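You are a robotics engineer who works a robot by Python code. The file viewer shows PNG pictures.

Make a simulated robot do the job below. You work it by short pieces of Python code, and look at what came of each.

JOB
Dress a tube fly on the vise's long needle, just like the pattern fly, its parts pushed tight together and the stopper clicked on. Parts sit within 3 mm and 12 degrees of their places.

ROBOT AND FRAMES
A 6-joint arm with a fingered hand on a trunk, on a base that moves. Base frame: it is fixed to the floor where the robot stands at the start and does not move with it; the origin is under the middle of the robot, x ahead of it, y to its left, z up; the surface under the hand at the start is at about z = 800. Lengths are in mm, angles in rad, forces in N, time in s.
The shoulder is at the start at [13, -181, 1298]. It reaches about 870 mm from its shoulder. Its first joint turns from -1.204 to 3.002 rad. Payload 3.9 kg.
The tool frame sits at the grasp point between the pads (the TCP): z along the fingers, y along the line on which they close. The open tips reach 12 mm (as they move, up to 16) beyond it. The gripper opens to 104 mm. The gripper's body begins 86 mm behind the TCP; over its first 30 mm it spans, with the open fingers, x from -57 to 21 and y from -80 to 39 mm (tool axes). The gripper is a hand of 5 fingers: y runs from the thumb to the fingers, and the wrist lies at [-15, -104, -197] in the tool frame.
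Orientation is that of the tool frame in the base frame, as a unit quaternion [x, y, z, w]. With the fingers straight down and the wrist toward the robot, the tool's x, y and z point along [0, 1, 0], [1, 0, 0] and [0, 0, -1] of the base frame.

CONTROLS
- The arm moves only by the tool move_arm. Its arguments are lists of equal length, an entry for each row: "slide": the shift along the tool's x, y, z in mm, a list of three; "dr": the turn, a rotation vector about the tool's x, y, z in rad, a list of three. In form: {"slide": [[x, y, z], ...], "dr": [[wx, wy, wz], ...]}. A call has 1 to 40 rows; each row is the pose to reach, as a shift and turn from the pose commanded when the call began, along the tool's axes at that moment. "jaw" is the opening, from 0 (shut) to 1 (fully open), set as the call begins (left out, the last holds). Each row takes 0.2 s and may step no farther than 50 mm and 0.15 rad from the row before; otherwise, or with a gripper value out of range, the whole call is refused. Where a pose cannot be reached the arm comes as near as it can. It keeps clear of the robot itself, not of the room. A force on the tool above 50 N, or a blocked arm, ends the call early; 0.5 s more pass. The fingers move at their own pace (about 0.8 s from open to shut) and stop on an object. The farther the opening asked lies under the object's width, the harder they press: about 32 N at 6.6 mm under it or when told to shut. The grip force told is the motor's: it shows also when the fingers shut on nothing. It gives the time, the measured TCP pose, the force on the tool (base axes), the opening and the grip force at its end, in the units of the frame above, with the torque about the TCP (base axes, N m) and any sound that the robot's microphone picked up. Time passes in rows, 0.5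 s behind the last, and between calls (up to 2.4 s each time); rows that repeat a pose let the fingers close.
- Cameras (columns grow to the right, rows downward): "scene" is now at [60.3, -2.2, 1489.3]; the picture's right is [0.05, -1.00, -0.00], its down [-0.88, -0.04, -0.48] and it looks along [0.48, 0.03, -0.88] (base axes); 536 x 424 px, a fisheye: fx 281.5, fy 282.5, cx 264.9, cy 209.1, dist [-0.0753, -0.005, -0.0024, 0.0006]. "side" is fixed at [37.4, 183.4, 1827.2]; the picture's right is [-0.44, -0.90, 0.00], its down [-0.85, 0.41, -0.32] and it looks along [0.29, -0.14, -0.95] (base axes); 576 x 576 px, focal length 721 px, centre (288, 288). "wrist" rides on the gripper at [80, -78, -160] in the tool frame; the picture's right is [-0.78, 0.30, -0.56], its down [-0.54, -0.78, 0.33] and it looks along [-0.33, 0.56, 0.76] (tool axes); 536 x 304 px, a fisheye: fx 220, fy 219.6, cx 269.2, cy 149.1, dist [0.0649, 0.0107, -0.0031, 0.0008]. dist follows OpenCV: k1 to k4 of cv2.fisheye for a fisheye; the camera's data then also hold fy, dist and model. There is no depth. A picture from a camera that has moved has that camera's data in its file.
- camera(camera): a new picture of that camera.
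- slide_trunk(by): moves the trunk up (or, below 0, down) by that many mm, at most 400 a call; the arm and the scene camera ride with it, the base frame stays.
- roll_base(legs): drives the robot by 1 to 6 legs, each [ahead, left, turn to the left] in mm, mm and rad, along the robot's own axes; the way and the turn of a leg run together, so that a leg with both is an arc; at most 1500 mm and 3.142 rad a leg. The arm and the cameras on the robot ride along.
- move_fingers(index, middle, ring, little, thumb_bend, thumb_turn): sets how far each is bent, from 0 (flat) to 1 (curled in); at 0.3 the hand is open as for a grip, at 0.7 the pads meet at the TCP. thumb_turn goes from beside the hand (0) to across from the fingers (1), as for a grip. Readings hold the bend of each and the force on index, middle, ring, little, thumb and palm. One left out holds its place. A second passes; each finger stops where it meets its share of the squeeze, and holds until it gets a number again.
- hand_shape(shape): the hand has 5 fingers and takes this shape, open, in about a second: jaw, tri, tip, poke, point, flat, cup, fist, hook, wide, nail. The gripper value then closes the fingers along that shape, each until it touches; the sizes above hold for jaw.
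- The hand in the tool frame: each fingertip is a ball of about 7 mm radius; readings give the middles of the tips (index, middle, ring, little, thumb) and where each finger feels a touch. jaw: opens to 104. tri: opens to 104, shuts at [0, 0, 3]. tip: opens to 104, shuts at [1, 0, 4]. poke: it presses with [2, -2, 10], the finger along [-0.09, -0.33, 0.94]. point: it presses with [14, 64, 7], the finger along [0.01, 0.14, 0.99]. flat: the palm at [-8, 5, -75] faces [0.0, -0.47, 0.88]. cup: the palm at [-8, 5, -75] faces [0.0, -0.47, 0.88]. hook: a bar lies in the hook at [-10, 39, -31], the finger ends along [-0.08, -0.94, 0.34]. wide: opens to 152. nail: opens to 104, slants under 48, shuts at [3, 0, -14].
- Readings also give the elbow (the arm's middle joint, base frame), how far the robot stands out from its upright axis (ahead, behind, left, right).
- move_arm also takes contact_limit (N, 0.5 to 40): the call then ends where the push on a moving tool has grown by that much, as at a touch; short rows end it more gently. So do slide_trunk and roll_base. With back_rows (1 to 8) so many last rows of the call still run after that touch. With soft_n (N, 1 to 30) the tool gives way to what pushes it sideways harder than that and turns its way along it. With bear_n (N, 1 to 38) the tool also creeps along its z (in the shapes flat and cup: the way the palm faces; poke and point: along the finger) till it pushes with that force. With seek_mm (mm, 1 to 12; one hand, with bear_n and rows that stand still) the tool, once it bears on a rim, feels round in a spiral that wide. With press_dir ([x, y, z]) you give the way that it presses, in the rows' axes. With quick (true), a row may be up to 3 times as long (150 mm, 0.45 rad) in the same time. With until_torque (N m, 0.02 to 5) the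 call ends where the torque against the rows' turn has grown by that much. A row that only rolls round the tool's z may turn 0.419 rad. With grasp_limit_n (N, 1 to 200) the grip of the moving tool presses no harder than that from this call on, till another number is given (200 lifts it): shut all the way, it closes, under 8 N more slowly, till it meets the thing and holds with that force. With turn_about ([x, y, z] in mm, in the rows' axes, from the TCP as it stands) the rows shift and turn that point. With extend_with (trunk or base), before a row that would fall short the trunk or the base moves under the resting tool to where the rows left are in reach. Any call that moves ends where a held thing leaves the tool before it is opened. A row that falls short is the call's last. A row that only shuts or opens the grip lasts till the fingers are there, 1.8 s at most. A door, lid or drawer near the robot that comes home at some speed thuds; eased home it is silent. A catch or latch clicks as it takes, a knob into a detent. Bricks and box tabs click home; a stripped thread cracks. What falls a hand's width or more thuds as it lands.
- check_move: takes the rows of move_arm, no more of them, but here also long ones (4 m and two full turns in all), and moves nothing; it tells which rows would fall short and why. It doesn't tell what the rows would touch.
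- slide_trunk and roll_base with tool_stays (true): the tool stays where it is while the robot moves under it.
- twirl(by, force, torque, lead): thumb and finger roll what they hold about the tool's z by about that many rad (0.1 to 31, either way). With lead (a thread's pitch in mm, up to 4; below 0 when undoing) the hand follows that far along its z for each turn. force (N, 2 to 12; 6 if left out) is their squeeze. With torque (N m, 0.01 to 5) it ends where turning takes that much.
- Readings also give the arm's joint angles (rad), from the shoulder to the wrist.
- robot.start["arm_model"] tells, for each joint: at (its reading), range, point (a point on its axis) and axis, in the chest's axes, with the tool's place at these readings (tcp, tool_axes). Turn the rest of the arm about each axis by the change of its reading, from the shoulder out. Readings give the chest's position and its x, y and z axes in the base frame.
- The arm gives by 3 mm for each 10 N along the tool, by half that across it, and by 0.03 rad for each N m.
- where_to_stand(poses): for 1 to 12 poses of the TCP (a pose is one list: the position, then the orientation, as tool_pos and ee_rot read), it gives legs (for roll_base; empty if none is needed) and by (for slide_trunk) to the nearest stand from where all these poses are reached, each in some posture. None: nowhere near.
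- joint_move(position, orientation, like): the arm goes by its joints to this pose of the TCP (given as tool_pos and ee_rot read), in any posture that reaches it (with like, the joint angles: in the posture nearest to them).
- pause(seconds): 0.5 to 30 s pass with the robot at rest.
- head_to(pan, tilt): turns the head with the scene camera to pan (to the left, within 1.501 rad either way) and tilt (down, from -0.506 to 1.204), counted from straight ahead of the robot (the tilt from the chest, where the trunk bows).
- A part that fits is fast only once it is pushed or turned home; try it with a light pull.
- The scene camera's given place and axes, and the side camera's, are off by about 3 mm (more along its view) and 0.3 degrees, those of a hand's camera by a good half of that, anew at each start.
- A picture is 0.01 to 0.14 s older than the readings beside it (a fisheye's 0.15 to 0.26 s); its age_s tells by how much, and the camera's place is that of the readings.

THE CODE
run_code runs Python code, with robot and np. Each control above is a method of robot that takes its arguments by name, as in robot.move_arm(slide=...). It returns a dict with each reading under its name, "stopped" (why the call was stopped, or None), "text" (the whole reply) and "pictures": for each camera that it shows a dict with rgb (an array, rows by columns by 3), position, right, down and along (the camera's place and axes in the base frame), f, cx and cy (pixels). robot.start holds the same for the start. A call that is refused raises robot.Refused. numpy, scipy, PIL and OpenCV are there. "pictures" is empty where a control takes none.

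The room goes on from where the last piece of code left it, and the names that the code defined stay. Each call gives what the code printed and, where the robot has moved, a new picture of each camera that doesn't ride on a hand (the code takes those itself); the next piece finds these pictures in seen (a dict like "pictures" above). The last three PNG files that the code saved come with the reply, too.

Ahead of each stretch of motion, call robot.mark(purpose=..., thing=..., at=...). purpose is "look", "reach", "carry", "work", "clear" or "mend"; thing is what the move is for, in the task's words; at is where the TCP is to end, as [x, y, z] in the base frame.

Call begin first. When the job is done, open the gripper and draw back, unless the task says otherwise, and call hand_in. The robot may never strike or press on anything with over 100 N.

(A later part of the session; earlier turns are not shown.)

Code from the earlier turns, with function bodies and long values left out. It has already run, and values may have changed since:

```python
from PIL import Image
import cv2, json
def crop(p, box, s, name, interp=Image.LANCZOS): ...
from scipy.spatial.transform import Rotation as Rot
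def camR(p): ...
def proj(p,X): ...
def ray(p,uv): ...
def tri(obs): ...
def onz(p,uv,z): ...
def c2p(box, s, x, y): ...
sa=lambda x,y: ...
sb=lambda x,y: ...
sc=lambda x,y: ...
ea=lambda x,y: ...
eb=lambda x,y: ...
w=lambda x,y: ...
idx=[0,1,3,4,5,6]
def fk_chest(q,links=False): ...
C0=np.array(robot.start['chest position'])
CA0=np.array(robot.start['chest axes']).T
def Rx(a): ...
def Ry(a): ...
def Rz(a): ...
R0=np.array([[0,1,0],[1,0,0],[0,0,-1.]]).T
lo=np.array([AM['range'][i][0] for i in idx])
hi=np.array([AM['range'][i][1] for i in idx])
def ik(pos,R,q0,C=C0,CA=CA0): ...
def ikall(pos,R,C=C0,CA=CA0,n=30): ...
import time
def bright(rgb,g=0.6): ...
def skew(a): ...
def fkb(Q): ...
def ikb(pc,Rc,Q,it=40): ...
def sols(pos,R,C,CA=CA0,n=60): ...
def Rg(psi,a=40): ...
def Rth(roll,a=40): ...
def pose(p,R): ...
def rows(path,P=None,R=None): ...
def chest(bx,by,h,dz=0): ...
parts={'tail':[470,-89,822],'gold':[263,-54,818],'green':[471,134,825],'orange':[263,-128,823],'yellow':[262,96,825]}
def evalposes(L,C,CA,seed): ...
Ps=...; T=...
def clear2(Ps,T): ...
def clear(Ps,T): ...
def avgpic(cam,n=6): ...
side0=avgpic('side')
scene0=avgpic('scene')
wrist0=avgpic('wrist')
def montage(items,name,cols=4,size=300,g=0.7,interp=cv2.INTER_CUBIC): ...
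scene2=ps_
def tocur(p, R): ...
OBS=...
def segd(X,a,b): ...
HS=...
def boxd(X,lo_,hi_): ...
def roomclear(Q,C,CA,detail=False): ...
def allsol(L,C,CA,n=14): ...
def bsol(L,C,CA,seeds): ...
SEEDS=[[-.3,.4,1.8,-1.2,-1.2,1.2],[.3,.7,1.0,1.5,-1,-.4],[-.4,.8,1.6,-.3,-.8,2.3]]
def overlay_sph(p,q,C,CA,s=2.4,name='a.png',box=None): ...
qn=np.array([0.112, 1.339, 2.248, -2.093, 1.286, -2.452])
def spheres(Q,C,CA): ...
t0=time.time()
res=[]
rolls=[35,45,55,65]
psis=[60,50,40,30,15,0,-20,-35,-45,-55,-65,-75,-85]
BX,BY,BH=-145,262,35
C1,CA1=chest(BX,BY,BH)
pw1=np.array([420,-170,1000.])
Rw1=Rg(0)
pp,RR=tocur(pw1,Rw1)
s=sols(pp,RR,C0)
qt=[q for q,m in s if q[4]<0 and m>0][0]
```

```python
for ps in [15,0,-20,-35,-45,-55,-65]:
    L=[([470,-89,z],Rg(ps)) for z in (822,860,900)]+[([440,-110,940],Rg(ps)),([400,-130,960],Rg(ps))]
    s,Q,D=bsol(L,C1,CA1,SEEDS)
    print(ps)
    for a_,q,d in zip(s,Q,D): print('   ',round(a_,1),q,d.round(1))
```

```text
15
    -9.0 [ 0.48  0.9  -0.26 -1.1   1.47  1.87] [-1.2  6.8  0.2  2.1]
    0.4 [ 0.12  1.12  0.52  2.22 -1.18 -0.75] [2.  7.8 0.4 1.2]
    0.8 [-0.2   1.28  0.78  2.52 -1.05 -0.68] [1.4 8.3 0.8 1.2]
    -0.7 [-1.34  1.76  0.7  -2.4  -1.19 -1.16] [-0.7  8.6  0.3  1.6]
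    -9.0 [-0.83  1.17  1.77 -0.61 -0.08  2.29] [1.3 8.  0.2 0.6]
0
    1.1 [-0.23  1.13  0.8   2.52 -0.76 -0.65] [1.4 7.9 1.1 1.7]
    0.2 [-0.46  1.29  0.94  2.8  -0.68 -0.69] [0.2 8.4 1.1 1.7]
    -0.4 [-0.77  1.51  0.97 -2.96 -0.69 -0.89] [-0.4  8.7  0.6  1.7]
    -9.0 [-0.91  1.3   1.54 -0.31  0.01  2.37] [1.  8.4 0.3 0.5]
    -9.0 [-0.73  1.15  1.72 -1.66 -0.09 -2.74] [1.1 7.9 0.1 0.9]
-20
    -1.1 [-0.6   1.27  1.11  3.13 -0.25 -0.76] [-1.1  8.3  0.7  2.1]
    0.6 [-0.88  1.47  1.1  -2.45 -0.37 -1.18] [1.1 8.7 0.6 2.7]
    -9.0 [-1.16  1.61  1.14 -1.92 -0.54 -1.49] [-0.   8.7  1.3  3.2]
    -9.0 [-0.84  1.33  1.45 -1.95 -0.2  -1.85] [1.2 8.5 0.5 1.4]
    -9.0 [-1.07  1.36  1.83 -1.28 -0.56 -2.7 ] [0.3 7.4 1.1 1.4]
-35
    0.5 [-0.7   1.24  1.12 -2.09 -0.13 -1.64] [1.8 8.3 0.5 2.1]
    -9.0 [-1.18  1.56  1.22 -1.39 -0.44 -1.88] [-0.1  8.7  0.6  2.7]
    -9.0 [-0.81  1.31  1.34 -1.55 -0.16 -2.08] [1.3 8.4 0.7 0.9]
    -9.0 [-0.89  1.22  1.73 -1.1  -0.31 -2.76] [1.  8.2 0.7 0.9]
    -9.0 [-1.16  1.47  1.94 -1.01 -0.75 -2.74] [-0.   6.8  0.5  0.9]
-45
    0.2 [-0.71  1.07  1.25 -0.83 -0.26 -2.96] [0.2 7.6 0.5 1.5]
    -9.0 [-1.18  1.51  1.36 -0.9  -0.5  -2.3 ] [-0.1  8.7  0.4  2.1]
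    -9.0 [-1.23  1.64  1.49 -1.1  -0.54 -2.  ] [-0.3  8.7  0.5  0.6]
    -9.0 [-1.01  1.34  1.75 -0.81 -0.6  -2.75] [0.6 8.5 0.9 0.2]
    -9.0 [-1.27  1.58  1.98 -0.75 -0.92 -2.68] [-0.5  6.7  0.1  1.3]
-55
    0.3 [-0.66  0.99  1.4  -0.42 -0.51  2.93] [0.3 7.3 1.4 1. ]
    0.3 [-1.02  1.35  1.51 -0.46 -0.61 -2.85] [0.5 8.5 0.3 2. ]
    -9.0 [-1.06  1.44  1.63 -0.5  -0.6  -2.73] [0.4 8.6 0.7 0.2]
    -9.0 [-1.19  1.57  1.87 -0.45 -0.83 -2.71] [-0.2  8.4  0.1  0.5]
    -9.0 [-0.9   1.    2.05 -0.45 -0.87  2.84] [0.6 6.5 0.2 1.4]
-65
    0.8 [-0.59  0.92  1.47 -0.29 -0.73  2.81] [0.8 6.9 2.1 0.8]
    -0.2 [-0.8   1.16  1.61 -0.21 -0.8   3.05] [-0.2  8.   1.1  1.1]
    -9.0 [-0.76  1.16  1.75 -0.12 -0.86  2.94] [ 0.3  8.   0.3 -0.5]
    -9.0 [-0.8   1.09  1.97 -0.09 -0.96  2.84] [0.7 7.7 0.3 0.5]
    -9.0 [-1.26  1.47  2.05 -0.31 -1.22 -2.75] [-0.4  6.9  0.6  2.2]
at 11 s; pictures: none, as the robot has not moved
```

```python
t0=time.time(); res=[]
rolls=[35,45,55,65]; psis=[50,40,30,15,0,-15,-30,-45,-55,-65,-75,-85]
SE=[[-.3,.4,1.8,-1.2,-1.2,1.2],[.3,.7,1.0,1.3,-.8,-.1],[-.4,.8,1.6,-.3,-.8,2.3]]
for dz in (0,50,-60):
  for bx,by,h in [(bx,by,h) for bx in (-120,-160,-200,-240) for by in (270,310,350) for h in (8,13,18,23,28)]:
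    C,CA=chest(bx,by,h,dz)
    L=[([365,y,987],Rth(r_)) for r_ in rolls for y in (-40,90)]
    G=[(np.array(parts[k])+[0,0,z],Rg(ps)) for k in ('tail','orange','gold','yellow','green') for ps in psis for z in (0,50)]
    s,Q,D=bsol(L+G,C,CA,SE)
    th=s[:len(L)].reshape(-1,2).min(1); g=s[len(L):].reshape(5,-1,2).min(2)
    yy=np.minimum(g[3,7:10],s[:len(L)].reshape(-1,2)[1:,0]).max()
    res.append((min(th.max(),g[:4].max(1).min(),yy),bx,by,h,dz,th.round(1),g.max(1).round(1),[psis[i] for i in g.argmax(1)],g[3,7:10].round(1)))
res.sort(key=lambda r:-r[0])
for x in res[:25]: print(round(x[0],2),*x[1:])
print(time.time()-t0)
```

```text
0.99 -200 350 13 0 [0.2 0.6 0.8 1. ] [ 1.1  1.3  1.9  2.1 -1.3] [-45, -85, -85, 30, -45] [1.9 2.  1.5]
0.99 -240 310 18 0 [0.4 0.6 0.9 1. ] [ 1.   1.4  1.9  2.2 -1.3] [-45, -85, -85, -30, -45] [2.1 2.1 1.3]
0.99 -240 350 13 -60 [0.3 0.6 0.9 1. ] [ 1.2  1.1  1.9  2.  -1.3] [-45, 0, -85, 30, -45] [1.6 1.6 1.8]
0.97 -240 310 18 -60 [0.2 0.5 0.8 1. ] [ 1.5  1.   1.8  1.8 -1.3] [-45, 15, -85, 30, -45] [1.4 1.5 1.5]
0.92 -240 270 23 0 [0.3 0.5 0.8 0.9] [ 1.3  1.1  1.9  2.1 -1.3] [-45, 15, -85, 30, -45] [2.  1.7 0.9]
0.89 -160 350 13 50 [0.2 0.5 0.7 0.9] [ 1.   1.1  1.8  2.1 -1.3] [-55, -85, -75, 30, -45] [1.3 1.5 1.3]
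0.88 -240 270 23 -60 [0.2 0.4 0.7 1. ] [ 1.5  0.9  1.7  1.7 -0.2] [-45, 30, -85, 40, 15] [1.2 1.3 1. ]
0.85 -200 310 18 0 [0.1 0.4 0.6 0.9] [ 1.3  0.9  1.9  2.  -1.3] [-45, 15, -85, 30, -45] [1.8 1.8 1. ]
0.85 -160 350 13 -60 [-0.3  0.1  0.6  0.9] [ 1.5  0.8  1.3  1.5 -0.5] [-45, 15, 40, 40, 15] [1.  0.9 0.9]
0.82 -240 350 18 0 [1. 1. 1. 1.] [ 0.9  0.8  1.9  2.2 -1.3] [-55, -85, -85, -65, -45] [2.1 2.2 2.2]
0.81 -200 310 18 50 [0.2 0.5 0.7 0.8] [ 0.9  1.2  1.8  2.1 -1.3] [-55, -85, -75, 30, -45] [1.5 1.7 1. ]
0.77 -240 270 23 50 [0.4 0.6 0.7 0.9] [ 0.8  1.3  1.9  2.  -1.3] [-55, -85, -65, 30, -45] [1.7 1.5 0.8]
0.76 -120 350 13 0 [-0.3  0.2  0.5  0.8] [ 1.3  1.   1.3  1.7 -0.2] [-45, 15, 30, 40, 15] [1.5 1.4 1.3]
0.75 -200 350 18 -60 [1. 1. 1. 1.] [ 1.4  0.8  1.1  1.4 -0.3] [-45, 15, 30, 40, 15] [0.3 1.1 1.2]
0.74 -200 310 23 -60 [0.9 1.  1.  1. ] [ 1.4  0.7  1.1  1.2 -0.4] [-45, 30, 50, -75, 15] [0.7 1.  1. ]
0.71 -240 350 13 0 [0.4 0.7 1.  1. ] [ 0.7  2.1  1.9  2.2 -1.3] [-65, -85, -85, -55, -45] [2.2 2.2 1.6]
0.71 -120 310 23 0 [0.1 0.5 0.7 0.9] [1.  0.7 1.1 1.3 0.7] [-15, 40, 50, -55, 40] [1.1 1.3 1.1]
0.71 -200 310 18 -60 [-0.1  0.2  0.6  0.9] [ 1.5  0.7  1.3  1.6 -0.4] [-45, 30, 40, 40, 15] [1.  1.1 1.2]
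0.7 -200 350 13 -60 [0.  0.4 0.8 1. ] [1.5 0.7 1.5 1.7 0. ] [-45, 15, -85, 40, 15] [1.2 1.2 1.3]
0.69 -200 350 18 50 [1. 1. 1. 1.] [ 0.7  0.7  1.5  2.  -1.3] [-55, -85, -85, -65, -45] [1.3 1.6 2. ]
0.69 -120 350 13 50 [-0.   0.3  0.6  0.8] [1.  0.7 1.5 2.1 0. ] [-45, 0, 15, 30, 15] [1.  1.3 1.2]
0.68 -160 310 23 -60 [0.5 0.8 1.  1. ] [1.1 0.7 0.8 0.7 0.2] [-15, 40, 50, -65, 40] [0.3 0.7 0.7]
0.67 -200 270 23 -60 [-0.3  0.   0.4  0.7] [1.5 0.9 1.3 1.1 0.3] [-45, 40, -85, 40, 30] [0.9 1.  0.5]
0.67 -200 270 23 0 [-0.1  0.2  0.5  0.7] [ 1.4  0.8  1.7  1.7 -0.1] [-45, 30, -85, 40, 15] [1.6 1.3 0.5]
0.64 -200 270 23 50 [0.1 0.3 0.5 0.6] [ 1.   0.9  1.6  2.  -1.3] [-55, 15, -75, 30, -45] [1.5 1.2 0.5]
51.005502223968506
at 11 s; pictures: none, as the robot has not moved
```

```python
BX,BY,BH=-220,335,16
C1,CA1=chest(BX,BY,BH)
print('card foot',onz(side0,(385,128),800),onz(side0,(330,42),800), 'card top-left',tri([(scene0,(358,87)),(wrist0,(641/2.2,35/2.2))]))
for pw1,ps in [([330,-120,960],-60),([300,-100,1000],-60),([360,-110,930],-55),([400,-100,900],-50),([470,-89,870],-45),([470,-89,822],-45)]:
    s,Q,D=bsol([(pw1,Rg(ps))],C1,CA1,SE); print(pw1,ps,s,Q,D,tocur(pw1,R0)[0])
pw1=np.array([300,-100,1000.]); qt=bsol([(pw1,Rg(-60))],C1,CA1,SE)[1][0]
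Qp=np.array([qn+(qt-qn)*t for t in np.linspace(0,1,13)])
T,Rt,Ps,As=fkb(Qp)
for t_,c,t1,c1,cl in zip(T@CA0.T+C0,roomclear(Qp,C0,CA0),T@CA1.T+C1,roomclear(Qp,C1,CA1),clear(Ps,T)): print(t_,round(c),t1,round(c1),round(cl))
```

```text
card foot [ 530.63 -232.78  800.  ] [ 719.09 -228.48  800.  ] card top-left (array([ 680.41, -222.47, 1061.85]), array([-0.24,  0.22,  0.19, -0.03]))
[330, -120, 960] -60 [-9.] [[-0.6   1.26  1.82  0.22 -0.58  2.37]] [[2.19 8.31 0.19 3.35]] [ 403.28 -588.97  960.  ]
[300, -100, 1000] -60 [-9.] [[-0.62  1.27  2.1   0.28 -0.78  2.34]] [[1.66 8.33 0.61 2.5 ]] [ 379.95 -561.48 1000.  ]
[360, -110, 930] -55 [0.96] [[-0.48  1.18  1.61  0.11 -0.51  2.32]] [[2.7  8.06 0.96 4.24]] [ 434.87 -587.63  930.  ]
[400, -100, 900] -50 [1.71] [[-0.1   0.9   1.43  0.39 -0.55  1.61]] [[4.19 6.81 1.71 3.44]] [ 476.08 -589.04  900.  ]
[470, -89, 870] -45 [1.47] [[ 0.34  0.7   1.01  0.66 -0.55  0.96]] [[3.88 5.6  1.47 1.54]] [ 546.4  -597.76  870.  ]
[470, -89, 822] -45 [1.] [[ 0.45  0.64  0.76  0.77 -0.43  0.72]] [[2.92 5.2  1.   1.18]] [ 546.4  -597.76  822.  ]
[ 372.64 -278.48 1068.46] 107 [ 214.96  170.02 1068.46] 149 177
[ 363.09 -211.53 1077.52] 113 [ 187.34  231.74 1077.52] 155 175
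[ 361.73 -162.55 1107.39] 121 [ 172.52  278.45 1107.39] 172 177
[ 372.88 -138.75 1145.81] 128 [ 176.68  304.41 1145.81] 182 181
[ 395.45 -141.11 1178.42] 134 [ 199.03  308.36 1178.42] 190 187
[ 423.54 -164.49 1194.03] 137 [ 232.47  293.62 1194.03] 195 196
[ 449.39 -200.08 1188.13] 134 [ 267.13  266.54 1188.13] 196 207
[ 466.92 -239.01 1163.15] 122 [ 294.71  233.95 1163.15] 189 218
[ 473.77 -275.51 1125.53] 99 [ 311.35  200.75 1125.53] 167 228
[ 470.81 -308.21 1081.68] 64 [ 317.53  168.51 1081.68] 132 237
[ 459.57 -339.12 1035.03] 42 [ 315.24  135.69 1035.03] 81 245
[ 439.4  -371.08  985.96] 56 [304.66  99.41 985.96] 43 250
[ 406.5  -404.96  934.31] 101 [282.38  57.77 934.31] 55 250
at 11 s; pictures: none, as the robot has not moved
```

```python
def roomclear(Q,C,CA,detail=False):
    X,rad=spheres(Q,C,CA)
    d=np.min([segd(X,a,b)-r for a,b,r in OBS],0)
    d=np.minimum(d,boxd(X,[655,-90,800],[720,150,1040]))
    d=np.minimum(d,boxd(X,[530,-620,800],[720,-222,1065]))
    d=np.minimum(d,boxd(X,[520,330,800],[720,700,1040]))
    d=np.minimum(d,730-X[...,0])
    dt=boxd(X,[195,-700,700],[720,720,800])+np.r_[np.zeros(11),np.full(len(HS),25)]
    d=np.minimum(d,dt)-rad
    return d if detail else d.min(1)
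for pw1,ps in [([280,-60,900],-70),([260,-40,910],-80),([240,0,930],-80),([300,-80,910],-65),([340,-100,910],-60),([380,-105,905],-52),([200,20,950],-80)]:
    s,Q,D=bsol([(pw1,Rg(ps))],C1,CA1,SE); qt=Q[0]
    Qp=np.array([qn+(qt-qn)*t for t in np.linspace(0,1,21)]); T,Rt,Ps,As=fkb(Qp)
    X=T@CA1.T+C1
    dev=segd(X,X[0],X[-1]).max()
    tips=np.concatenate([(T+Rt@np.array([0,y,3.]))@CA1.T+C1 for y in (-58,58)])
    print(pw1,ps,s,qt,'clear',roomclear(Qp,C1,CA1).min().round(),'tips',min(segd(tips,a,b).min()-r_ for a,b,r_ in OBS).round(),'dev',dev.round())
```

```text
[280, -60, 900] -70 [1.37] [-0.6   0.99  1.9  -0.19 -0.96  2.58] clear 41.0 tips 15.0 dev 160.0
[260, -40, 910] -80 [1.76] [-0.49  0.78  2.01 -0.26 -1.24  2.47] clear 63.0 tips 28.0 dev 198.0
[240, 0, 930] -80 [1.49] [-0.45  0.62  2.14 -0.34 -1.36  2.33] clear 93.0 tips 54.0 dev 222.0
[300, -80, 910] -65 [0.56] [-0.72  1.22  1.82 -0.17 -0.79  2.79] clear 29.0 tips 20.0 dev 127.0
[340, -100, 910] -60 [1.32] [-0.49  1.09  1.66 -0.01 -0.63  2.4 ] clear 39.0 tips 25.0 dev 155.0
[380, -105, 905] -52 [1.62] [-0.24  0.97  1.5   0.29 -0.53  1.85] clear 44.0 tips 27.0 dev 211.0
[200, 20, 950] -80 [0.86] [-0.54  0.56  2.3  -0.41 -1.44  2.3 ] clear 134.0 tips 93.0 dev 230.0
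at 11 s; pictures: none, as the robot has not moved
```

```python
pw1=np.array([270,-45,915.]); Rw1=Rg(-75)
s,Q,D=bsol([(pw1,Rw1)],C1,CA1,SE); qt=Q[0]; print(qt,s)
Qp=np.array([qn+(qt-qn)*t for t in np.linspace(0,1,13)]); T,Rt,Ps,As=fkb(Qp); X=T@CA0.T+C0
print(np.c_[X,roomclear(Qp,C0,CA0)], segd(X,X[0],X[-1]).max())
b1=np.array([BX,BY,np.radians(BH)]); leg=legto(b0,b1); print(leg)
for t in np.linspace(0,1,9):
    th=leg[2]*t+1e-9; v=np.array(leg[:2])*t
    d=np.array([[np.sin(th),-(1-np.cos(th))],[1-np.cos(th),np.sin(th)]])@v/th
    C,CA=chest(d[0],d[1],np.degrees(th))
    print(d,C+CA@fkb(qt[None])[0][0],roomclear(qt[None],C,CA))
```

```text
[-0.55  0.91  2.   -0.2  -1.14  2.54] [1.38]
[[ 372.64 -278.48 1068.46  121.74]
 [ 376.17 -209.49 1079.96  120.71]
 [ 385.58 -161.85 1113.63  121.87]
 [ 403.75 -144.23 1155.85  123.69]
 [ 428.89 -157.27 1190.81  124.6 ]
 [ 455.4  -193.98 1206.4   123.74]
 [ 476.62 -243.2  1198.09  120.4 ]
 [ 487.86 -294.44 1168.89  114.44]
 [ 487.6  -341.59 1126.01  102.  ]
 [ 476.36 -383.83 1076.35   78.22]
 [ 454.23 -423.58 1023.79   72.3 ]
 [ 418.95 -462.84  969.57  110.33]
 [ 366.33 -500.36  915.03  138.45]] 181.704530261416
Traceback (most recent call last):
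  File "code27", line 6, in <module>
    b1=np.array([BX,BY,np.radians(BH)]); leg=legto(b0,b1); print(leg)
                                             ^^^^^
NameError: name 'legto' is not defined
at 11 s; pictures: none, as the robot has not moved
```

```python
def legto(p0,p1):
    th=p1[2]-p0[2]; d=Rz(-np.degrees(p0[2]))[:2,:2]@(np.array(p1[:2])-p0[:2])
    if abs(th)<1e-6: return [float(d[0]),float(d[1]),0.]
    c=1/np.tan(th/2); v=th/2*np.array([[c,1],[-1,c]])@d; return [float(v[0]),float(v[1]),float(th)]
b0=np.array([-0.6,-1.6,0.002]); leg=legto(b0,b1); print(leg)
cs=[]
for t in np.linspace(0,1,9):
    th=leg[2]*t+1e-9; v=np.array(leg[:2])*t
    d=np.array([[np.sin(th),-(1-np.cos(th))],[1-np.cos(th),np.sin(th)]])@v/th
    C,CA=chest(d[0],d[1],np.degrees(th)); cs.append(roomclear(qt[None],C,CA)[0])
    print(d,C+CA@fkb(qt[None])[0][0],cs[-1])
assert min(cs)>40
pp,RR=tocur(pw1,Rw1)
robot.mark(purpose='reach',thing='white tail',at=pp.round().tolist())
def q7(q): return [float(q[0]),float(q[1]),0.]+[float(x) for x in q[2:]]
st=robot.joint_move(position=pp.tolist(),orientation=Rot.from_matrix(RR).as_quat().tolist(),like=q7(qt))
print(st['text'])
```

```text
[-170.601094076007, 365.1976071162062, 0.2772526803190927]
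[0. 0.] [ 366.33 -500.36  915.03] 138.45441529431787
[-22.11  45.27] [ 361.34 -442.1   915.03] 138.45441529431787
[-45.78  89.75] [ 354.33 -384.04  915.03] 138.45441529431787
[-70.97 133.38] [ 345.31 -326.26  915.03] 138.45441529431787
[-97.66 176.11] [ 334.3  -268.83  915.03] 138.45441529431787
[-125.82  217.89] [ 321.3  -211.81  915.03] 138.45441529431787
[-155.41  258.67] [ 306.33 -155.28  915.03] 138.45441529431764
[-186.39  298.4 ] [289.42 -99.3  915.03] 121.00725803788714
[-218.73  337.04] [270.57 -43.95 915.03] 124.2173831450938
time: 18.9
tool_pos: [366.5, -500.4, 914.9]
ee_rot: [0.939, -0.009, 0.343, 0.001]
force: [0.2, -0.3, 0.1]
moment: [-0.01, -0.01, 0.03]
grip_width: 97.7
grip_force: 0.1
shape: tip
bend: [0.31, 0.93, 0.95, 0.96, 0.3, 0.97]
finger forces: [0.1, 0.1, 0.0, 0.1, 0.0, 0.0]
fingertips: [[-0.1, 57.9, 2.7], [-8.7, -2.8, -47.4], [-25.3, -7.5, -55.2], [-36.0, -9.3, -62.1], [0.0, -59.7, 2.0]]
joint angles: [-0.555, 0.911, 0.0, 2.012, -0.195, -1.15, 2.536]
elbow: [-72.8, -440.3, 1110.4]
trunk travel left (down, up): [-400.0, 57.0]
robot x, y, heading: [-0.6, -1.6, 0.002]
stands out: [381.0, 284.0, 284.0, 568.0]
chest position: [-28.6, -5.1, 1297.2]
chest axes: [[1.0, 0.0, -0.0092], [0.0, 1.0, 0.0037], [0.0092, -0.0037, 1.0]]
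head pan, tilt: [-0.75, 0.799]
at 19 s; pictures: scene, side
```

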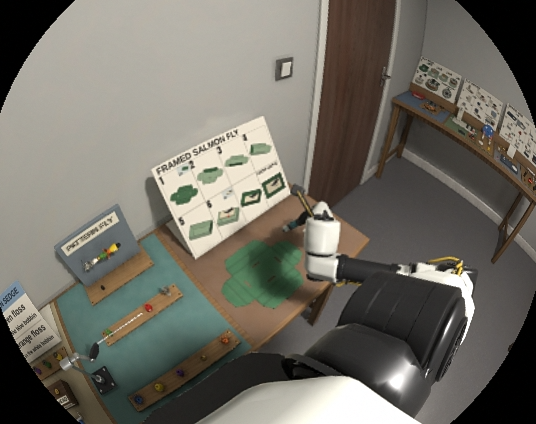

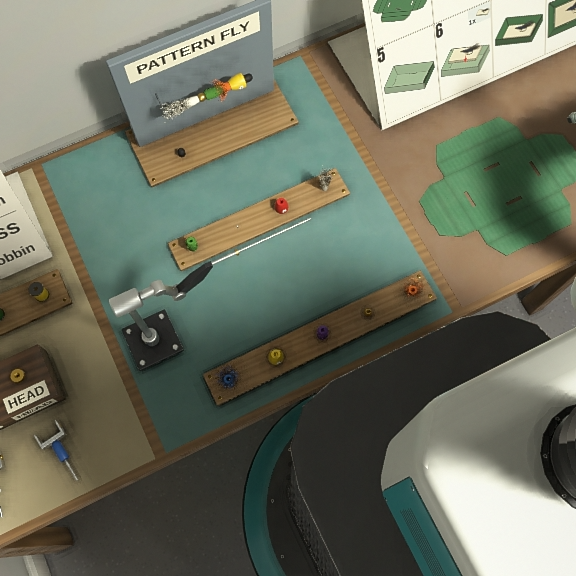

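```python
from scipy.spatial.transform import Slerp, RotationSpline
from scipy.interpolate import PchipInterpolator, CubicSpline
def tpose(st): return np.array(st['tool_pos']),Rot.from_quat(st['ee_rot']).as_matrix()
def chst(st): return np.array(st['chest position']),np.array(st['chest axes']).T
def qof(st): return np.array(st['joint angles'])[idx]
def fkw(Q,C,CA):
    T,Rt,_,_=fkb(np.atleast_2d(Q)); return [(C+CA@t,CA@r_) for t,r_ in zip(T,Rt)]
def track(path,q,C,CA):
    out=[];E=[];SV=[]
    for p_,R in path:
        Q,e,J=ikb((CA.T@(np.array(p_)-C))[None],(CA.T@R)[None],q[None],it=12); q=Q[0]; out.append(q);E.append(e[0]);SV.append(np.linalg.svd(J[0],compute_uv=False)[-1])
    return np.array(out),np.array(E),np.array(SV)
def report(path,q,C,CA,tipy=20,verbose=True):
    Q,E,SV=track(path,q,C,CA); T,Rt,Ps,As=fkb(Q)
    m=np.minimum(Q-lo,hi-Q).min(1); rc=roomclear(Q,C,CA); cl=clear(Ps,T)
    tips=np.array([[np.array(p_)+R@[0,y,3.] for y in (-tipy,0,tipy)] for p_,R in path])
    tc=np.min([segd(tips,a,b)-r_ for a,b,r_ in OBS],0).min(1)-8
    dq=np.abs(np.diff(np.vstack([q,Q]),axis=0)).max(1)
    if verbose:
        for i,(p_,R) in enumerate(path): print(i,np.round(p_),Q[i],'e%.1f m%.2f sv%d body%d room%d tips%d dq%.2f'%(E[i],m[i],SV[i],cl[i],rc[i],tc[i],dq[i]))
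    else: print('n%d e%.1f m%.2f sv%d body%d room%d tips%d dq%.2f'%(len(path),E.max(),m.min(),SV.min(),cl.min(),rc.min(),tc.min(),dq.max()),Q[-1])
    return Q
def spline(way,step=30.,rstep=0.11,ease=True):
    P=np.array([w_[0] for w_ in way],float); Rs=Rot.from_matrix([w_[1] for w_ in way])
    d=np.maximum(np.linalg.norm(np.diff(P,axis=0),axis=1)/step,(Rs[1:]*Rs[:-1].inv()).magnitude()/rstep)
    t=np.r_[0,np.cumsum(np.maximum(d,1e-3))]
    fp=PchipInterpolator(t,P) ; qs=Rs.as_quat()
    for i in range(1,len(qs)):
        if qs[i]@qs[i-1]<0: qs[i]*=-1
    fq=PchipInterpolator(t,qs)
    n=max(2,int(np.ceil(t[-1]*(1.2 if ease else 1))))
    while True:
        s=np.linspace(0,1,n+1)
        if ease: s=0.5*s+0.5*(3*s**2-2*s**3)
        pp=fp(s*t[-1]); rr=Rot.from_quat(fq(s*t[-1]))
        if np.linalg.norm(np.diff(pp,axis=0),axis=1).max()<47 and (rr[1:]*rr[:-1].inv()).magnitude().max()<0.143: break
        n+=1
    return list(zip(pp[1:],rr.as_matrix()[1:]))
wayA=[(pw1,Rw1),([350,-100,905],Rg(-58)),([435,-100,875],Rg(-47)),([470,-89,825],Rg(-45))]
pA=spline(wayA); QA=report(pA,qt,C1,CA1)
wayB=[wayA[-1],([470,-89,860],Rg(-45)),([420,-85,930],Ry(-25)@Rz(-25)@Rx(5)@R0),([365,-45,987],Rth(60))]
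pB=spline(wayB); QB=report(pB,QA[-1],C1,CA1)
pC=spline([wayB[-1],([365,90,987],Rth(60))]); QC=report(pC,QB[-1],C1,CA1)
P_,R_=tpose(st)
allp=[tocur(*x) for x in pA+pB+pC]; print(len(allp))
print(robot.check_move(**rows(allp[:40],P_,R_))['text'])
```

```text
0 [282. -59. 915.] [-0.61  1.03  1.94 -0.16 -1.03  2.62] e0.0 m0.38 sv32 body224 room118 tips109 dq0.12
1 [300. -76. 913.] [-0.64  1.14  1.85 -0.14 -0.87  2.68] e0.0 m0.32 sv25 body237 room109 tips105 dq0.15
2 [322. -92. 910.] [-0.58  1.13  1.74 -0.09 -0.71  2.57] e0.0 m0.43 sv31 body236 room101 tips104 dq0.16
3 [ 347. -100.  906.] [-0.43  1.04  1.63  0.03 -0.61  2.28] e0.0 m0.72 sv45 body225 room92 tips105 dq0.29
4 [ 376. -100.  899.] [-0.24  0.94  1.52  0.21 -0.56  1.9 ] e0.0 m0.91 sv52 body210 room80 tips107 dq0.38
5 [ 408. -100.  889.] [-0.04  0.85  1.37  0.42 -0.54  1.52] e0.0 m1.11 sv51 body196 room77 tips120 dq0.38
6 [ 433. -100.  876.] [ 0.12  0.78  1.21  0.56 -0.53  1.23] e0.0 m1.18 sv47 body183 room69 tips137 dq0.29
7 [451. -98. 860.] [ 0.25  0.72  1.06  0.64 -0.51  1.03] e0.0 m1.03 sv42 body172 room52 tips156 dq0.20
8 [463. -93. 841.] [ 0.36  0.67  0.91  0.7  -0.48  0.87] e0.0 m0.88 sv37 body162 room35 tips175 dq0.16
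9 [470. -89. 825.] [ 0.44  0.64  0.78  0.76 -0.44  0.74] e0.0 m0.75 sv31 body156 room25 tips189 dq0.13
0 [470. -89. 841.] [ 0.4   0.66  0.87  0.71 -0.48  0.83] e0.0 m0.84 sv36 body160 room27 tips176 dq0.09
1 [470. -89. 858.] [ 0.36  0.68  0.95  0.67 -0.52  0.91] e0.0 m0.92 sv41 body164 room30 tips163 dq0.08
2 [469. -89. 871.] [ 0.33  0.7   1.02  0.65 -0.55  0.96] e0.0 m0.98 sv44 body168 room34 tips153 dq0.06
3 [464. -89. 884.] [ 0.28  0.73  1.1   0.61 -0.56  0.99] e0.0 m1.07 sv47 body173 room42 tips142 dq0.08
4 [456. -88. 896.] [ 0.22  0.76  1.19  0.54 -0.57  1.  ] e0.0 m1.16 sv50 body178 room53 tips130 dq0.09
5 [446. -88. 907.] [ 0.14  0.78  1.29  0.45 -0.56  1.02] e0.0 m1.19 sv52 body184 room59 tips118 dq0.10
6 [434. -87. 917.] [ 0.06  0.81  1.38  0.33 -0.55  1.06] e0.0 m1.14 sv53 body189 room50 tips107 dq0.13
7 [424. -86. 926.] [-0.01  0.83  1.44  0.17 -0.55  1.13] e0.0 m1.07 sv53 body192 room44 tips98 dq0.16
8 [416. -84. 935.] [-0.05  0.83  1.49 -0.01 -0.57  1.23] e0.0 m1.02 sv54 body192 room38 tips90 dq0.18
9 [409. -82. 943.] [-0.09  0.82  1.53 -0.18 -0.61  1.31] e0.0 m0.98 sv54 body190 room33 tips82 dq0.17
10 [402. -80. 951.] [-0.12  0.8   1.56 -0.34 -0.65  1.36] e0.0 m0.95 sv54 body187 room30 tips75 dq0.16
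11 [396. -76. 958.] [-0.13  0.78  1.58 -0.49 -0.69  1.39] e0.0 m0.93 sv55 body182 room29 tips68 dq0.15
12 [390. -72. 965.] [-0.14  0.74  1.59 -0.64 -0.73  1.41] e0.0 m0.92 sv56 body175 room29 tips62 dq0.15
13 [384. -68. 971.] [-0.13  0.69  1.59 -0.8  -0.77  1.42] e0.0 m0.92 sv58 body166 room30 tips56 dq0.15
14 [379. -64. 976.] [-0.13  0.65  1.58 -0.95 -0.8   1.45] e0.0 m0.94 sv61 body157 room32 tips51 dq0.15
15 [375. -60. 980.] [-0.11  0.6   1.55 -1.1  -0.84  1.47] e0.0 m0.96 sv63 body147 room31 tips46 dq0.15
16 [372. -55. 983.] [-0.1   0.56  1.51 -1.24 -0.87  1.51] e0.0 m0.96 sv66 body138 room31 tips41 dq0.14
17 [369. -51. 985.] [-0.08  0.53  1.47 -1.37 -0.91  1.55] e0.0 m0.93 sv69 body130 room31 tips36 dq0.13
18 [367. -48. 986.] [-0.05  0.5   1.42 -1.48 -0.95  1.58] e0.0 m0.90 sv72 body123 room30 tips33 dq0.11
19 [365. -45. 987.] [-0.03  0.47  1.38 -1.57 -0.99  1.62] e0.0 m0.87 sv75 body117 room28 tips30 dq0.09
0 [365. -29. 987.] [-0.02  0.43  1.39 -1.6  -0.99  1.59] e0.0 m0.83 sv75 body108 room28 tips14 dq0.04
1 [365.  -5. 987.] [-0.    0.37  1.4  -1.64 -1.    1.56] e0.0 m0.77 sv76 body93 room28 tips-8 dq0.06
2 [365.  22. 987.] [ 0.02  0.3   1.41 -1.69 -1.    1.53] e0.0 m0.70 sv77 body76 room28 tips-8 dq0.07
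3 [365.  50. 987.] [ 0.04  0.23  1.4  -1.75 -1.    1.5 ] e0.0 m0.64 sv78 body58 room24 tips-8 dq0.07
4 [365.  74. 987.] [ 0.06  0.17  1.4  -1.8  -1.    1.49] e0.0 m0.58 sv79 body43 room20 tips-8 dq0.06
5 [365.  90. 987.] [ 0.08  0.14  1.39 -1.83 -1.01  1.48] e0.0 m0.54 sv80 body33 room21 tips-8 dq0.04
36
every row is in reach
fingertips at the last pose, as now bent (base frame): [[523.0, -406.0, 1036.0], [471.0, -358.0, 1002.0], [453.0, -357.0, 1008.0], [441.0, -356.0, 1012.0], [466.0, -390.0, 934.0]]
at 21 s; pictures: scene, side
```

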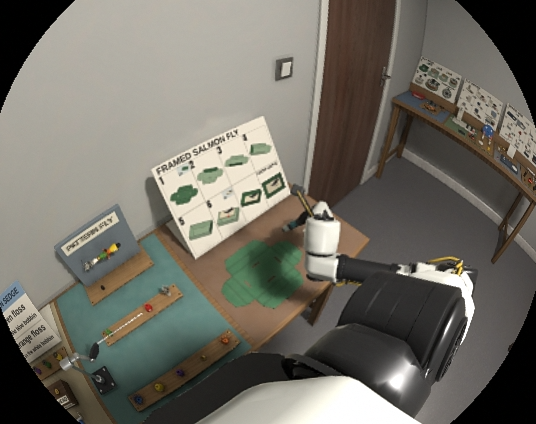

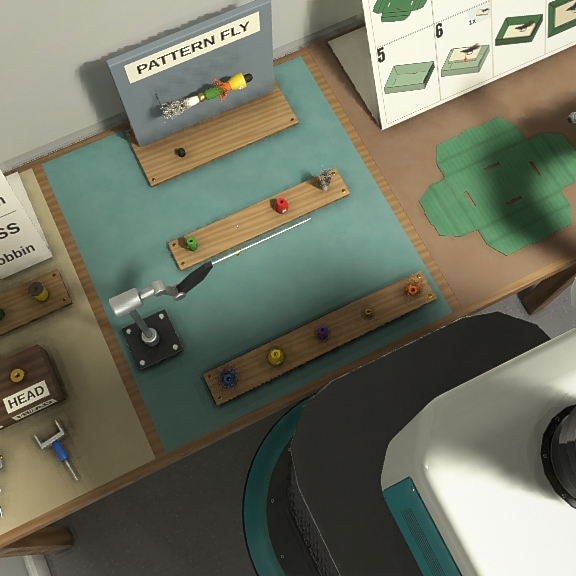

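```python
VIEWS={}
def snap(name,n=4):
    p=avgpic('wrist',n); p['st']={k:v for k,v in st.items() if k!='pictures'}; VIEWS[name]=p; return p
wrist2=snap('pre_drive')
robot.mark(purpose='reach',thing='white tail',at=[270,-45,915])
st=robot.roll_base(legs=[leg]); print(st['text'])
p=snap('T0')
crop(bright(p['rgb'],.8),(0,0,536,304),2.4,'a.png')
```

```text
time: 27.8
tool_pos: [268.1, -41.7, 915.6]
ee_rot: [0.932, 0.119, 0.339, -0.045]
force: [0.2, -0.1, -0.1]
moment: [0.0, 0.0, 0.0]
grip_width: 97.7
grip_force: 0.0
shape: tip
bend: [0.31, 0.93, 0.95, 0.96, 0.3, 0.97]
finger forces: [0.0, 0.0, 0.0, 0.0, 0.1, 0.1]
fingertips: [[-0.1, 57.9, 2.7], [-8.7, -2.8, -47.4], [-25.3, -7.5, -55.2], [-36.0, -9.3, -62.1], [0.0, -59.7, 2.0]]
joint angles: [-0.552, 0.908, 0.0, 2.014, -0.195, -1.154, 2.531]
elbow: [-165.2, -106.6, 1111.3]
trunk travel left (down, up): [-400.0, 57.0]
robot x, y, heading: [-217.6, 338.3, 0.276]
stands out: [381.0, 301.0, 286.0, 567.0]
chest position: [-245.5, 326.8, 1296.4]
chest axes: [[0.9626, 0.2708, -0.0089], [-0.2708, 0.9626, 0.0032], [0.0094, -0.0007, 1.0]]
head pan, tilt: [-0.75, 0.799]
at 29 s; pictures: scene, side, a.png
```

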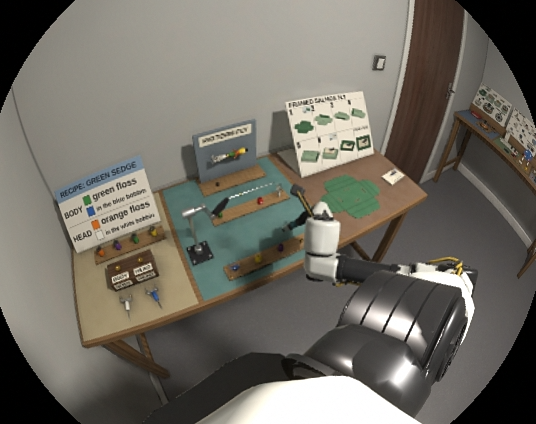

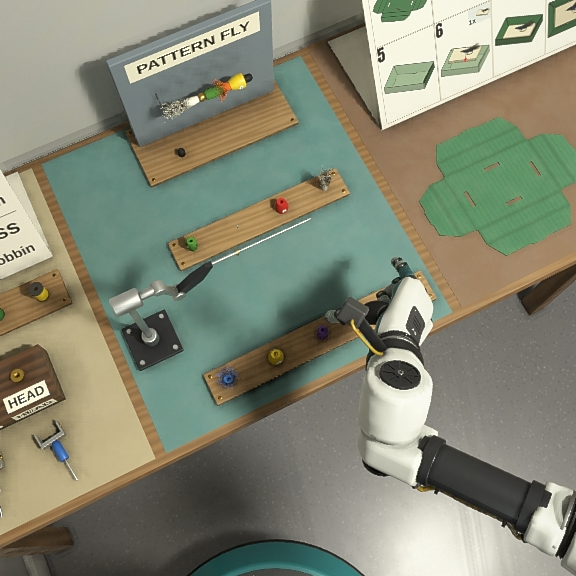

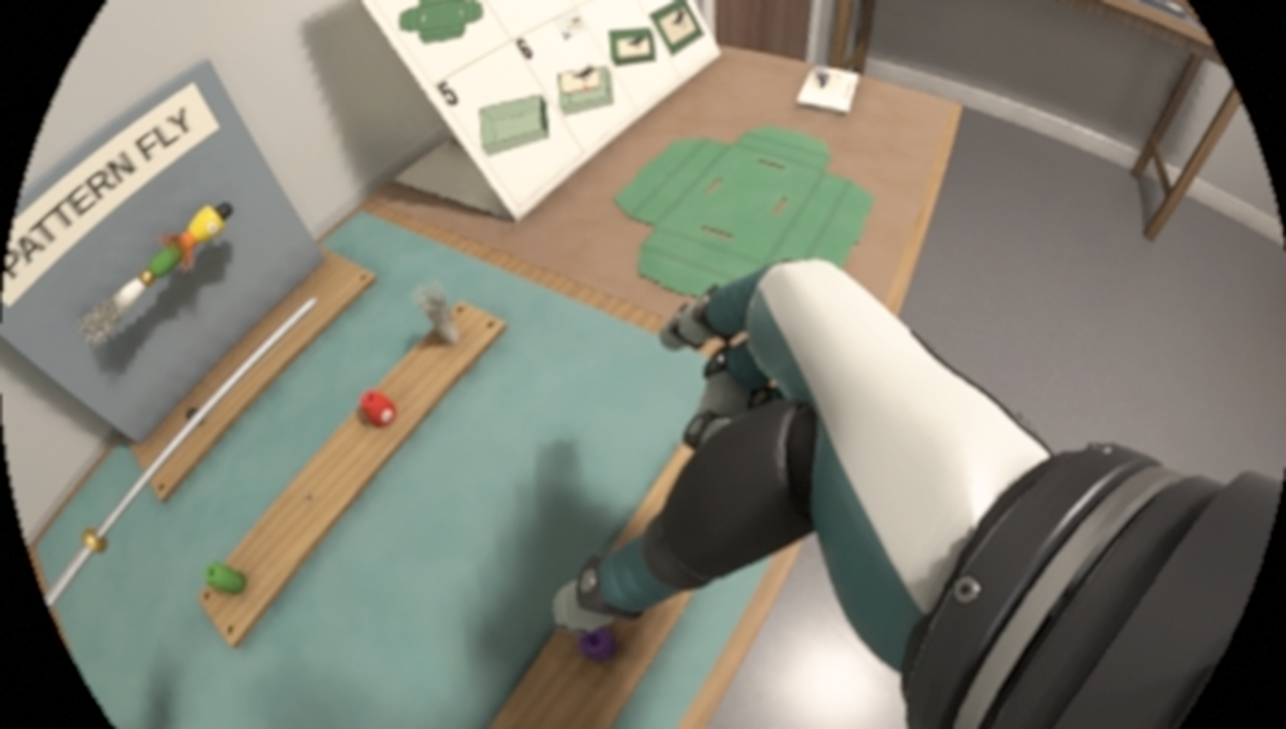

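```python
CMD=list(tpose(st))
def brief(st):
    ks=['stopped','time','tool_pos','ee_rot','force','moment','grip_width','grip_force','finger forces']
    print({k:st[k] for k in ks if k in st}); print('  tips',st['fingertips'][0],st['fingertips'][4],'q',st['joint angles'],'trunk',st['trunk travel left (down, up)'])
    known=set(robot.start.keys())
    for k in st:
        if k not in known: print('  ',k,':',st[k])
def go(path,quiet=False,**kw):
    global st,CMD
    st=robot.move_arm(**rows(path,CMD[0],CMD[1]),**kw)
    if st['stopped'] is None and 'bear_n' not in kw and 'soft_n' not in kw: CMD=[np.array(path[-1][0],float),path[-1][1]]
    else: CMD=list(tpose(st))
    if not quiet:
        brief(st); P,R=tpose(st); print('  err',P-path[-1][0],np.degrees(Rot.from_matrix(R@path[-1][1].T).as_rotvec()))
    return st
def chk(path,tipy=20,verbose=False): return report(path,qof(st),*chst(st),tipy=tipy,verbose=verbose)
path=spline([tuple(CMD),([365,-100,902],Rg(-55))],step=35)
chk(path,58)
robot.mark(purpose='reach',thing='white tail',at=[470,-89,825])
go(path,jaw=0.33)
p=snap('T1'); crop(bright(p['rgb'],.8),(0,0,536,304),2.4,'a.png')
```

```text
n4 e0.0 m0.47 sv40 body216 room84 tips91 dq0.23 [-0.3   0.98  1.55  0.17 -0.56  2.02]
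{'stopped': None, 'time': 31.1, 'tool_pos': [366.5, -101.3, 902.6], 'ee_rot': [0.896, 0.282, 0.326, -0.104], 'force': [0.1, -0.4, -0.5], 'moment': [0.03, -0.02, -0.02], 'grip_width': 33.7, 'grip_force': 0.1, 'finger forces': [0.0, 0.0, 0.0, 0.0, 0.0, 0.1]}
  tips [1.5, 20.2, 2.3] [0.2, -23.9, 3.3] q [-0.309, 0.988, 0.0, 1.566, 0.164, -0.571, 2.028] trunk [-400.0, 57.0]
   joints allow a turn about the tool's z of : [2.269, -0.349]
  err [ 1.5 -1.3  0.6] [ 0.14  0.06 -0.01]
at 31 s; pictures: scene, side, a.png
```

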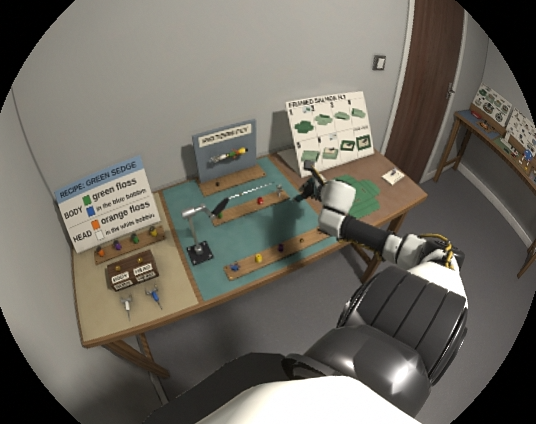

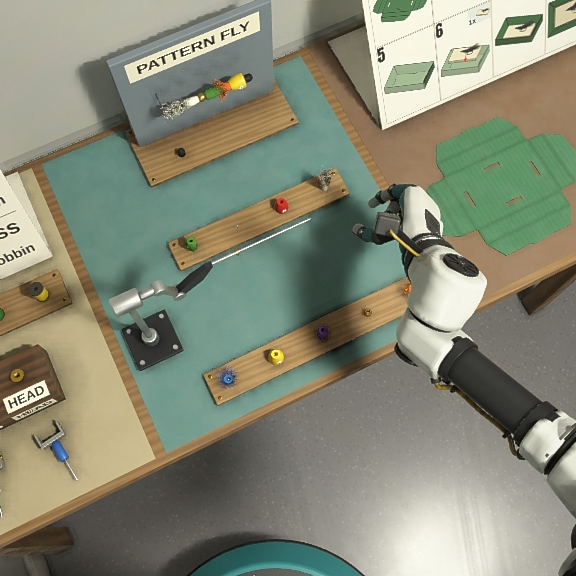

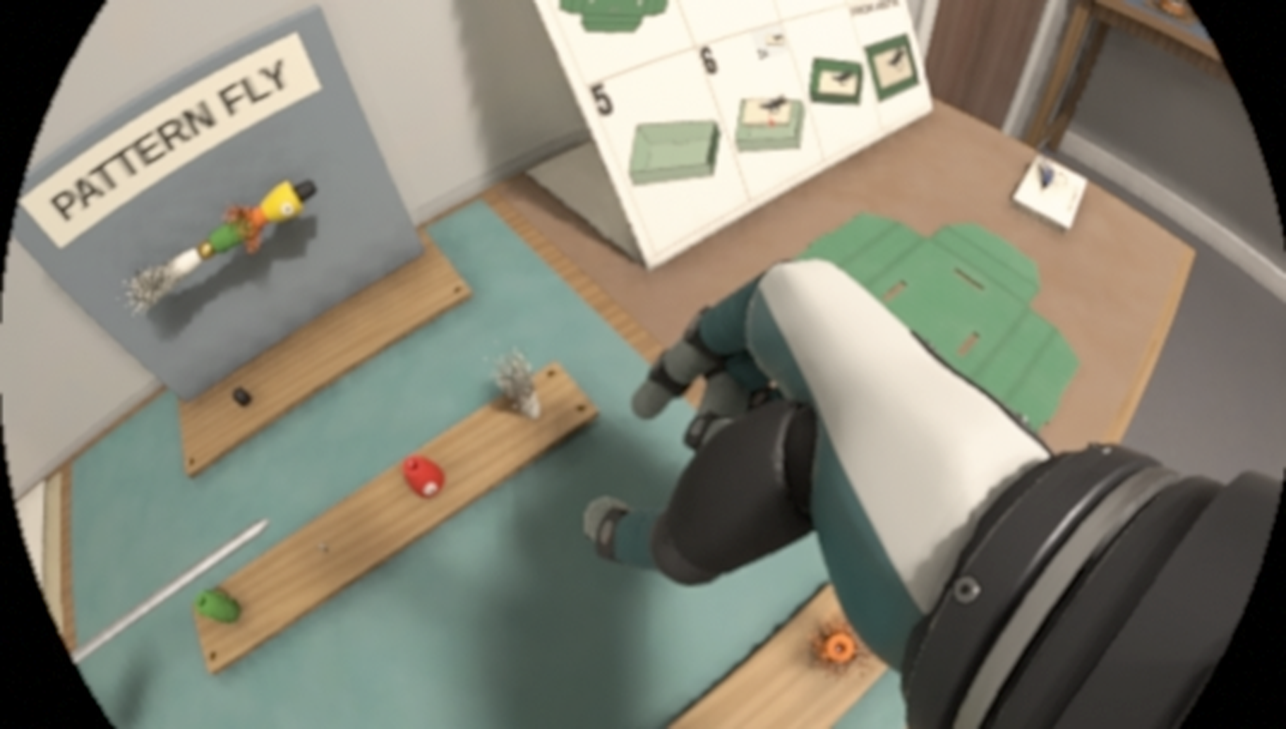

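```python
def go(path,quiet=False,**kw):
    global st
    P,R=tpose(st)
    st=robot.move_arm(**rows(path,P,R),**kw)
    if not quiet:
        brief(st); P,R=tpose(st); print('  err',P-path[-1][0],np.degrees(Rot.from_matrix(R@path[-1][1].T).as_rotvec()))
    return st
def here(): return tpose(st)
path=spline([here(),([415,-108,887],Rg(-49)),([449,-109,858],Rg(-45))],step=35)
chk(path,24)
go(path)
p=snap('T2'); crop(bright(p['rgb'],.8),(0,0,536,304),2.4,'a.png')
```

```text
n4 e0.0 m0.98 sv39 body176 room59 tips109 dq0.33 [ 0.27  0.74  1.02  0.74 -0.5   0.92]
{'stopped': None, 'time': 32.6, 'tool_pos': [449.9, -108.9, 857.2], 'ee_rot': [0.868, 0.36, 0.316, -0.13], 'force': [-1.0, -0.3, -0.2], 'moment': [-0.01, -0.01, 0.04], 'grip_width': 35.8, 'grip_force': 0.1, 'finger forces': [0.0, 0.0, 0.0, 0.0, 0.1, 0.0]}
  tips [-0.1, 24.1, 4.2] [0.0, -25.1, 2.7] q [0.253, 0.744, 0.0, 1.044, 0.719, -0.504, 0.951] trunk [-400.0, 57.0]
   joints allow a turn about the tool's z of : [1.047, -0.175]
  err [ 0.9  0.1 -0.8] [-0.1  -0.05  0.01]
at 33 s; pictures: scene, side, a.png
```

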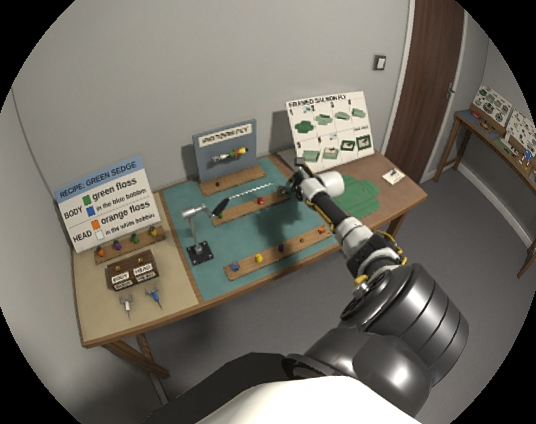

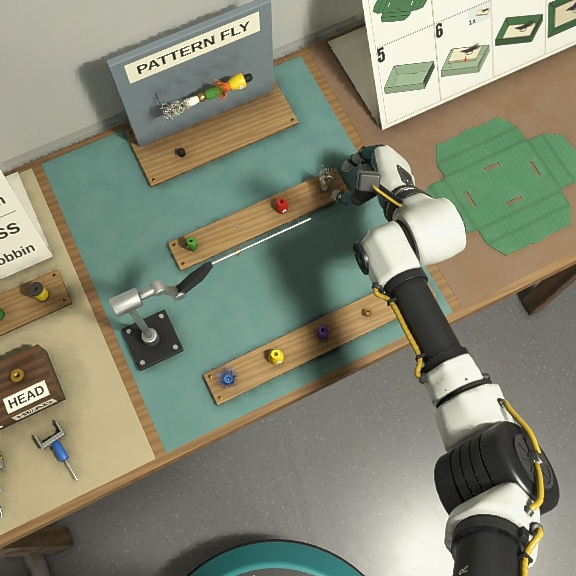

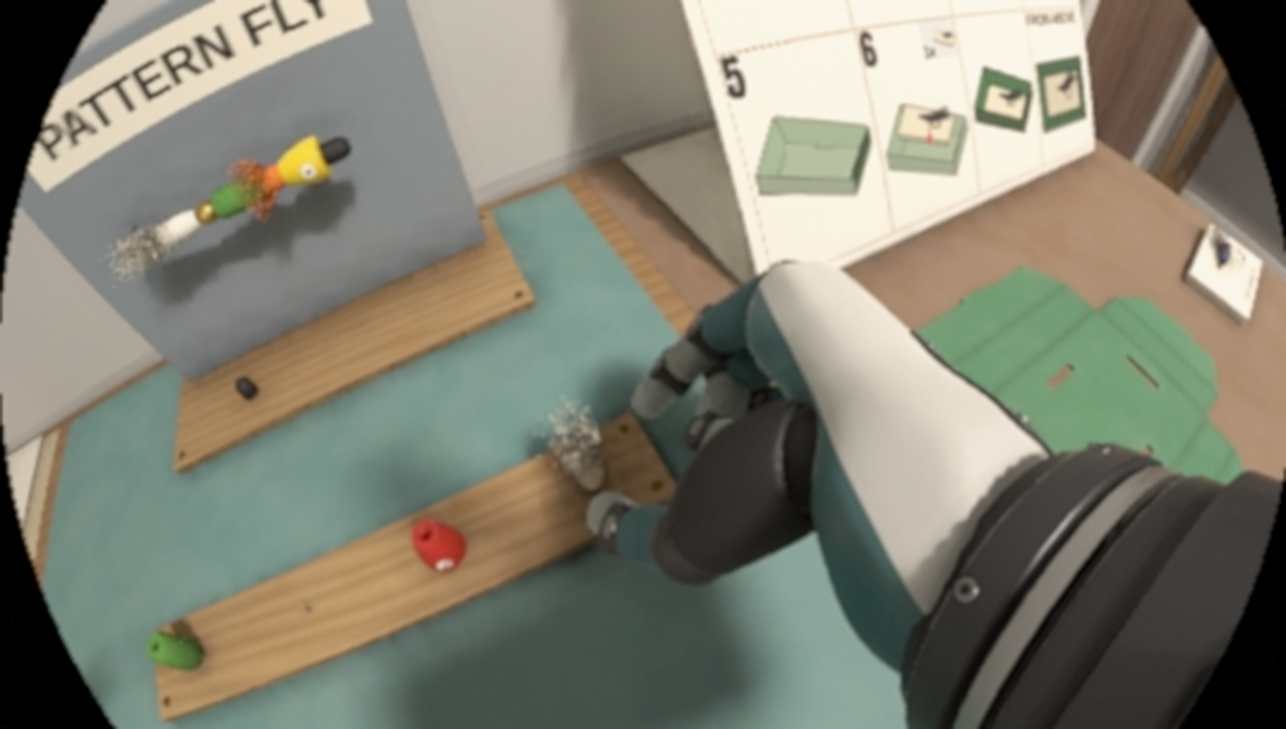

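```python
VIEWS['S0']=wrist0; VIEWS['side']=side0
def z24(x,y): return c2p((0,0),2.4,x,y)
def z22(x,y): return c2p((0,0),2.2,x,y)
def z2(x,y): return c2p((0,0),2,x,y)
RAW={'T0':dict(fA=z24(207,596),fB=z24(231,630),fC=z24(492,323),fD=z24(464,311),pA=z24(162,489),pB=z24(362,277),redh=z24(368,398),greenh=z24(212,573),purph=z24(592,645),peye=z24(213,228)),
'T1':dict(fB=z24(213,655),fC=z24(580,408),fD=z24(551,373),pA=z24(191,463),pB=z24(457,291),redh=z24(412,465),greenh=z24(203,600),orh=z24(839,648),peye=z24(287,208),stop=z24(242,397)),
'T2':dict(fB=z24(167,702),fC=z24(657,486),fD=z24(624,429),pA=z24(182,455),pB=z24(518,295),redh=z24(425,533),greenh=z24(156,647),peye=z24(308,171),stop=z24(247,388)),
'S0':dict(fB=z22(79,134),fC=z22(303,291),fD=z22(322,262),pA=z22(201,58),pB=z22(378,176),redh=z22(223,203),greenh=z22(102,115),orh=z22(182,497),goldh=z22(100,443),purph=z22(15,384),nC=z22(200,535),nD=z22(223,495),stop=z22(254,68)),
'side':dict(fA=z2(347,489),fB=z2(366,527),fC=z2(687,382),fD=z2(667,346),pA=z2(307,359),pB=z2(584,239),redh=z2(563,404),greenh=z2(382,481),orh=z2(825,580),goldh=z2(736,623),purph=z2(645,659),nC=z2(860,591),nD=z2(838,553),nA=z2(419,753),nB=z2(439,795),stop=z2(362,305),yelh=z2(552,707))}
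def gray(p): return p['f32'].mean(2) if 'f32' in p else p['rgb'].astype(np.float32).mean(2)
def blob(p,uv,sig=1.0,R=2.0,sign=-1,img=None):
    g=gray(p) if img is None else img
    d=sign*(cv2.GaussianBlur(g,(0,0),sig)-cv2.GaussianBlur(g,(0,0),sig*1.8))
    s=20; h=R; n=int(2*h*s)+1
    M=np.array([[1/s,0,uv[0]-h],[0,1/s,uv[1]-h]])
    from scipy.ndimage import map_coordinates
    yy,xx=np.mgrid[0:n,0:n]; x0,y0=int(uv[0])-10,int(uv[1])-10; x0=max(x0,0); y0=max(y0,0)
    v=map_coordinates(d[y0:y0+22,x0:x0+22],[yy/s+uv[1]-h-y0,xx/s+uv[0]-h-x0],order=3,mode='nearest')
    j,i=np.unravel_index(v.argmax(),v.shape); return (uv[0]-h+i/s,uv[1]-h+j/s)
OB={v:{k:blob(VIEWS[v],uv,sig=(2.2 if k=='stop' else 0.7 if k=='peye' else 1.1),R=1.6) for k,uv in d.items()} for v,d in RAW.items()}
def mont2(items,name,cols=10,size=120,g=0.7):
    ims=[]
    for it in items:
        p,(u,v),h,lab=it[:4]; marks=it[4] if len(it)>4 else [(u,v)]
        s=size/(2*h); M=np.array([[1/s,0,u-h+.5/s],[0,1/s,v-h+.5/s]])
        src=p['f32'] if 'f32' in p else p['rgb'].astype(np.float32)
        im=np.ascontiguousarray(bright(np.clip(cv2.warpAffine(src,M,(size,size),flags=cv2.INTER_CUBIC|cv2.WARP_INVERSE_MAP),0,255),g))
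        for m in marks:
            m=np.array(m,float)
            xy=(m-[u-h,v-h])*s-.5
            if m.ndim==1: cv2.circle(im,tuple((xy*16).round().astype(int).tolist()),24,(0,255,255),-1,cv2.LINE_AA,4)
            else: cv2.polylines(im,[(xy*16).round().astype(np.int32)],False,(255,0,255),1,cv2.LINE_AA,4)
        cv2.putText(im,lab,(2,12),0,.4,(255,255,255),1); ims.append(im)
    while len(ims)%cols: ims.append(np.zeros_like(ims[0]))
    Image.fromarray(np.vstack([np.hstack(ims[i:i+cols]) for i in range(0,len(ims),cols)])).save(name)
mont2([(VIEWS[v],uv,7,v+' '+k) for v,d in OB.items() for k,uv in d.items()],'a.png')
mont2([(VIEWS['T0'],z24(314,300),8,'tip'),(VIEWS['T0'],z24(93,541),8,'col'),(VIEWS['T1'],z24(266,523),8,'tip'),(wrist0,z22(66,168),8,'tip'),(side0,(310.4,218.5),8,'tip'),(side0,(236.6,252.1),8,'col')],'b.png',cols=3,size=320)
mont2([(VIEWS['T0'],z24(440,316),18,'',[]),(VIEWS['T1'],z24(520,385),20,'',[]),(VIEWS['T2'],z24(578,445),24,'',[]),(VIEWS['T2'],z24(160,235),28,'',[]),(VIEWS['T2'],z24(280,175),32,'',[]),(VIEWS['T1'],z24(838,648),16,'',[])],'c.png',cols=3,size=400)
```

```text
at 33 s; pictures: a.png, b.png, c.png
```

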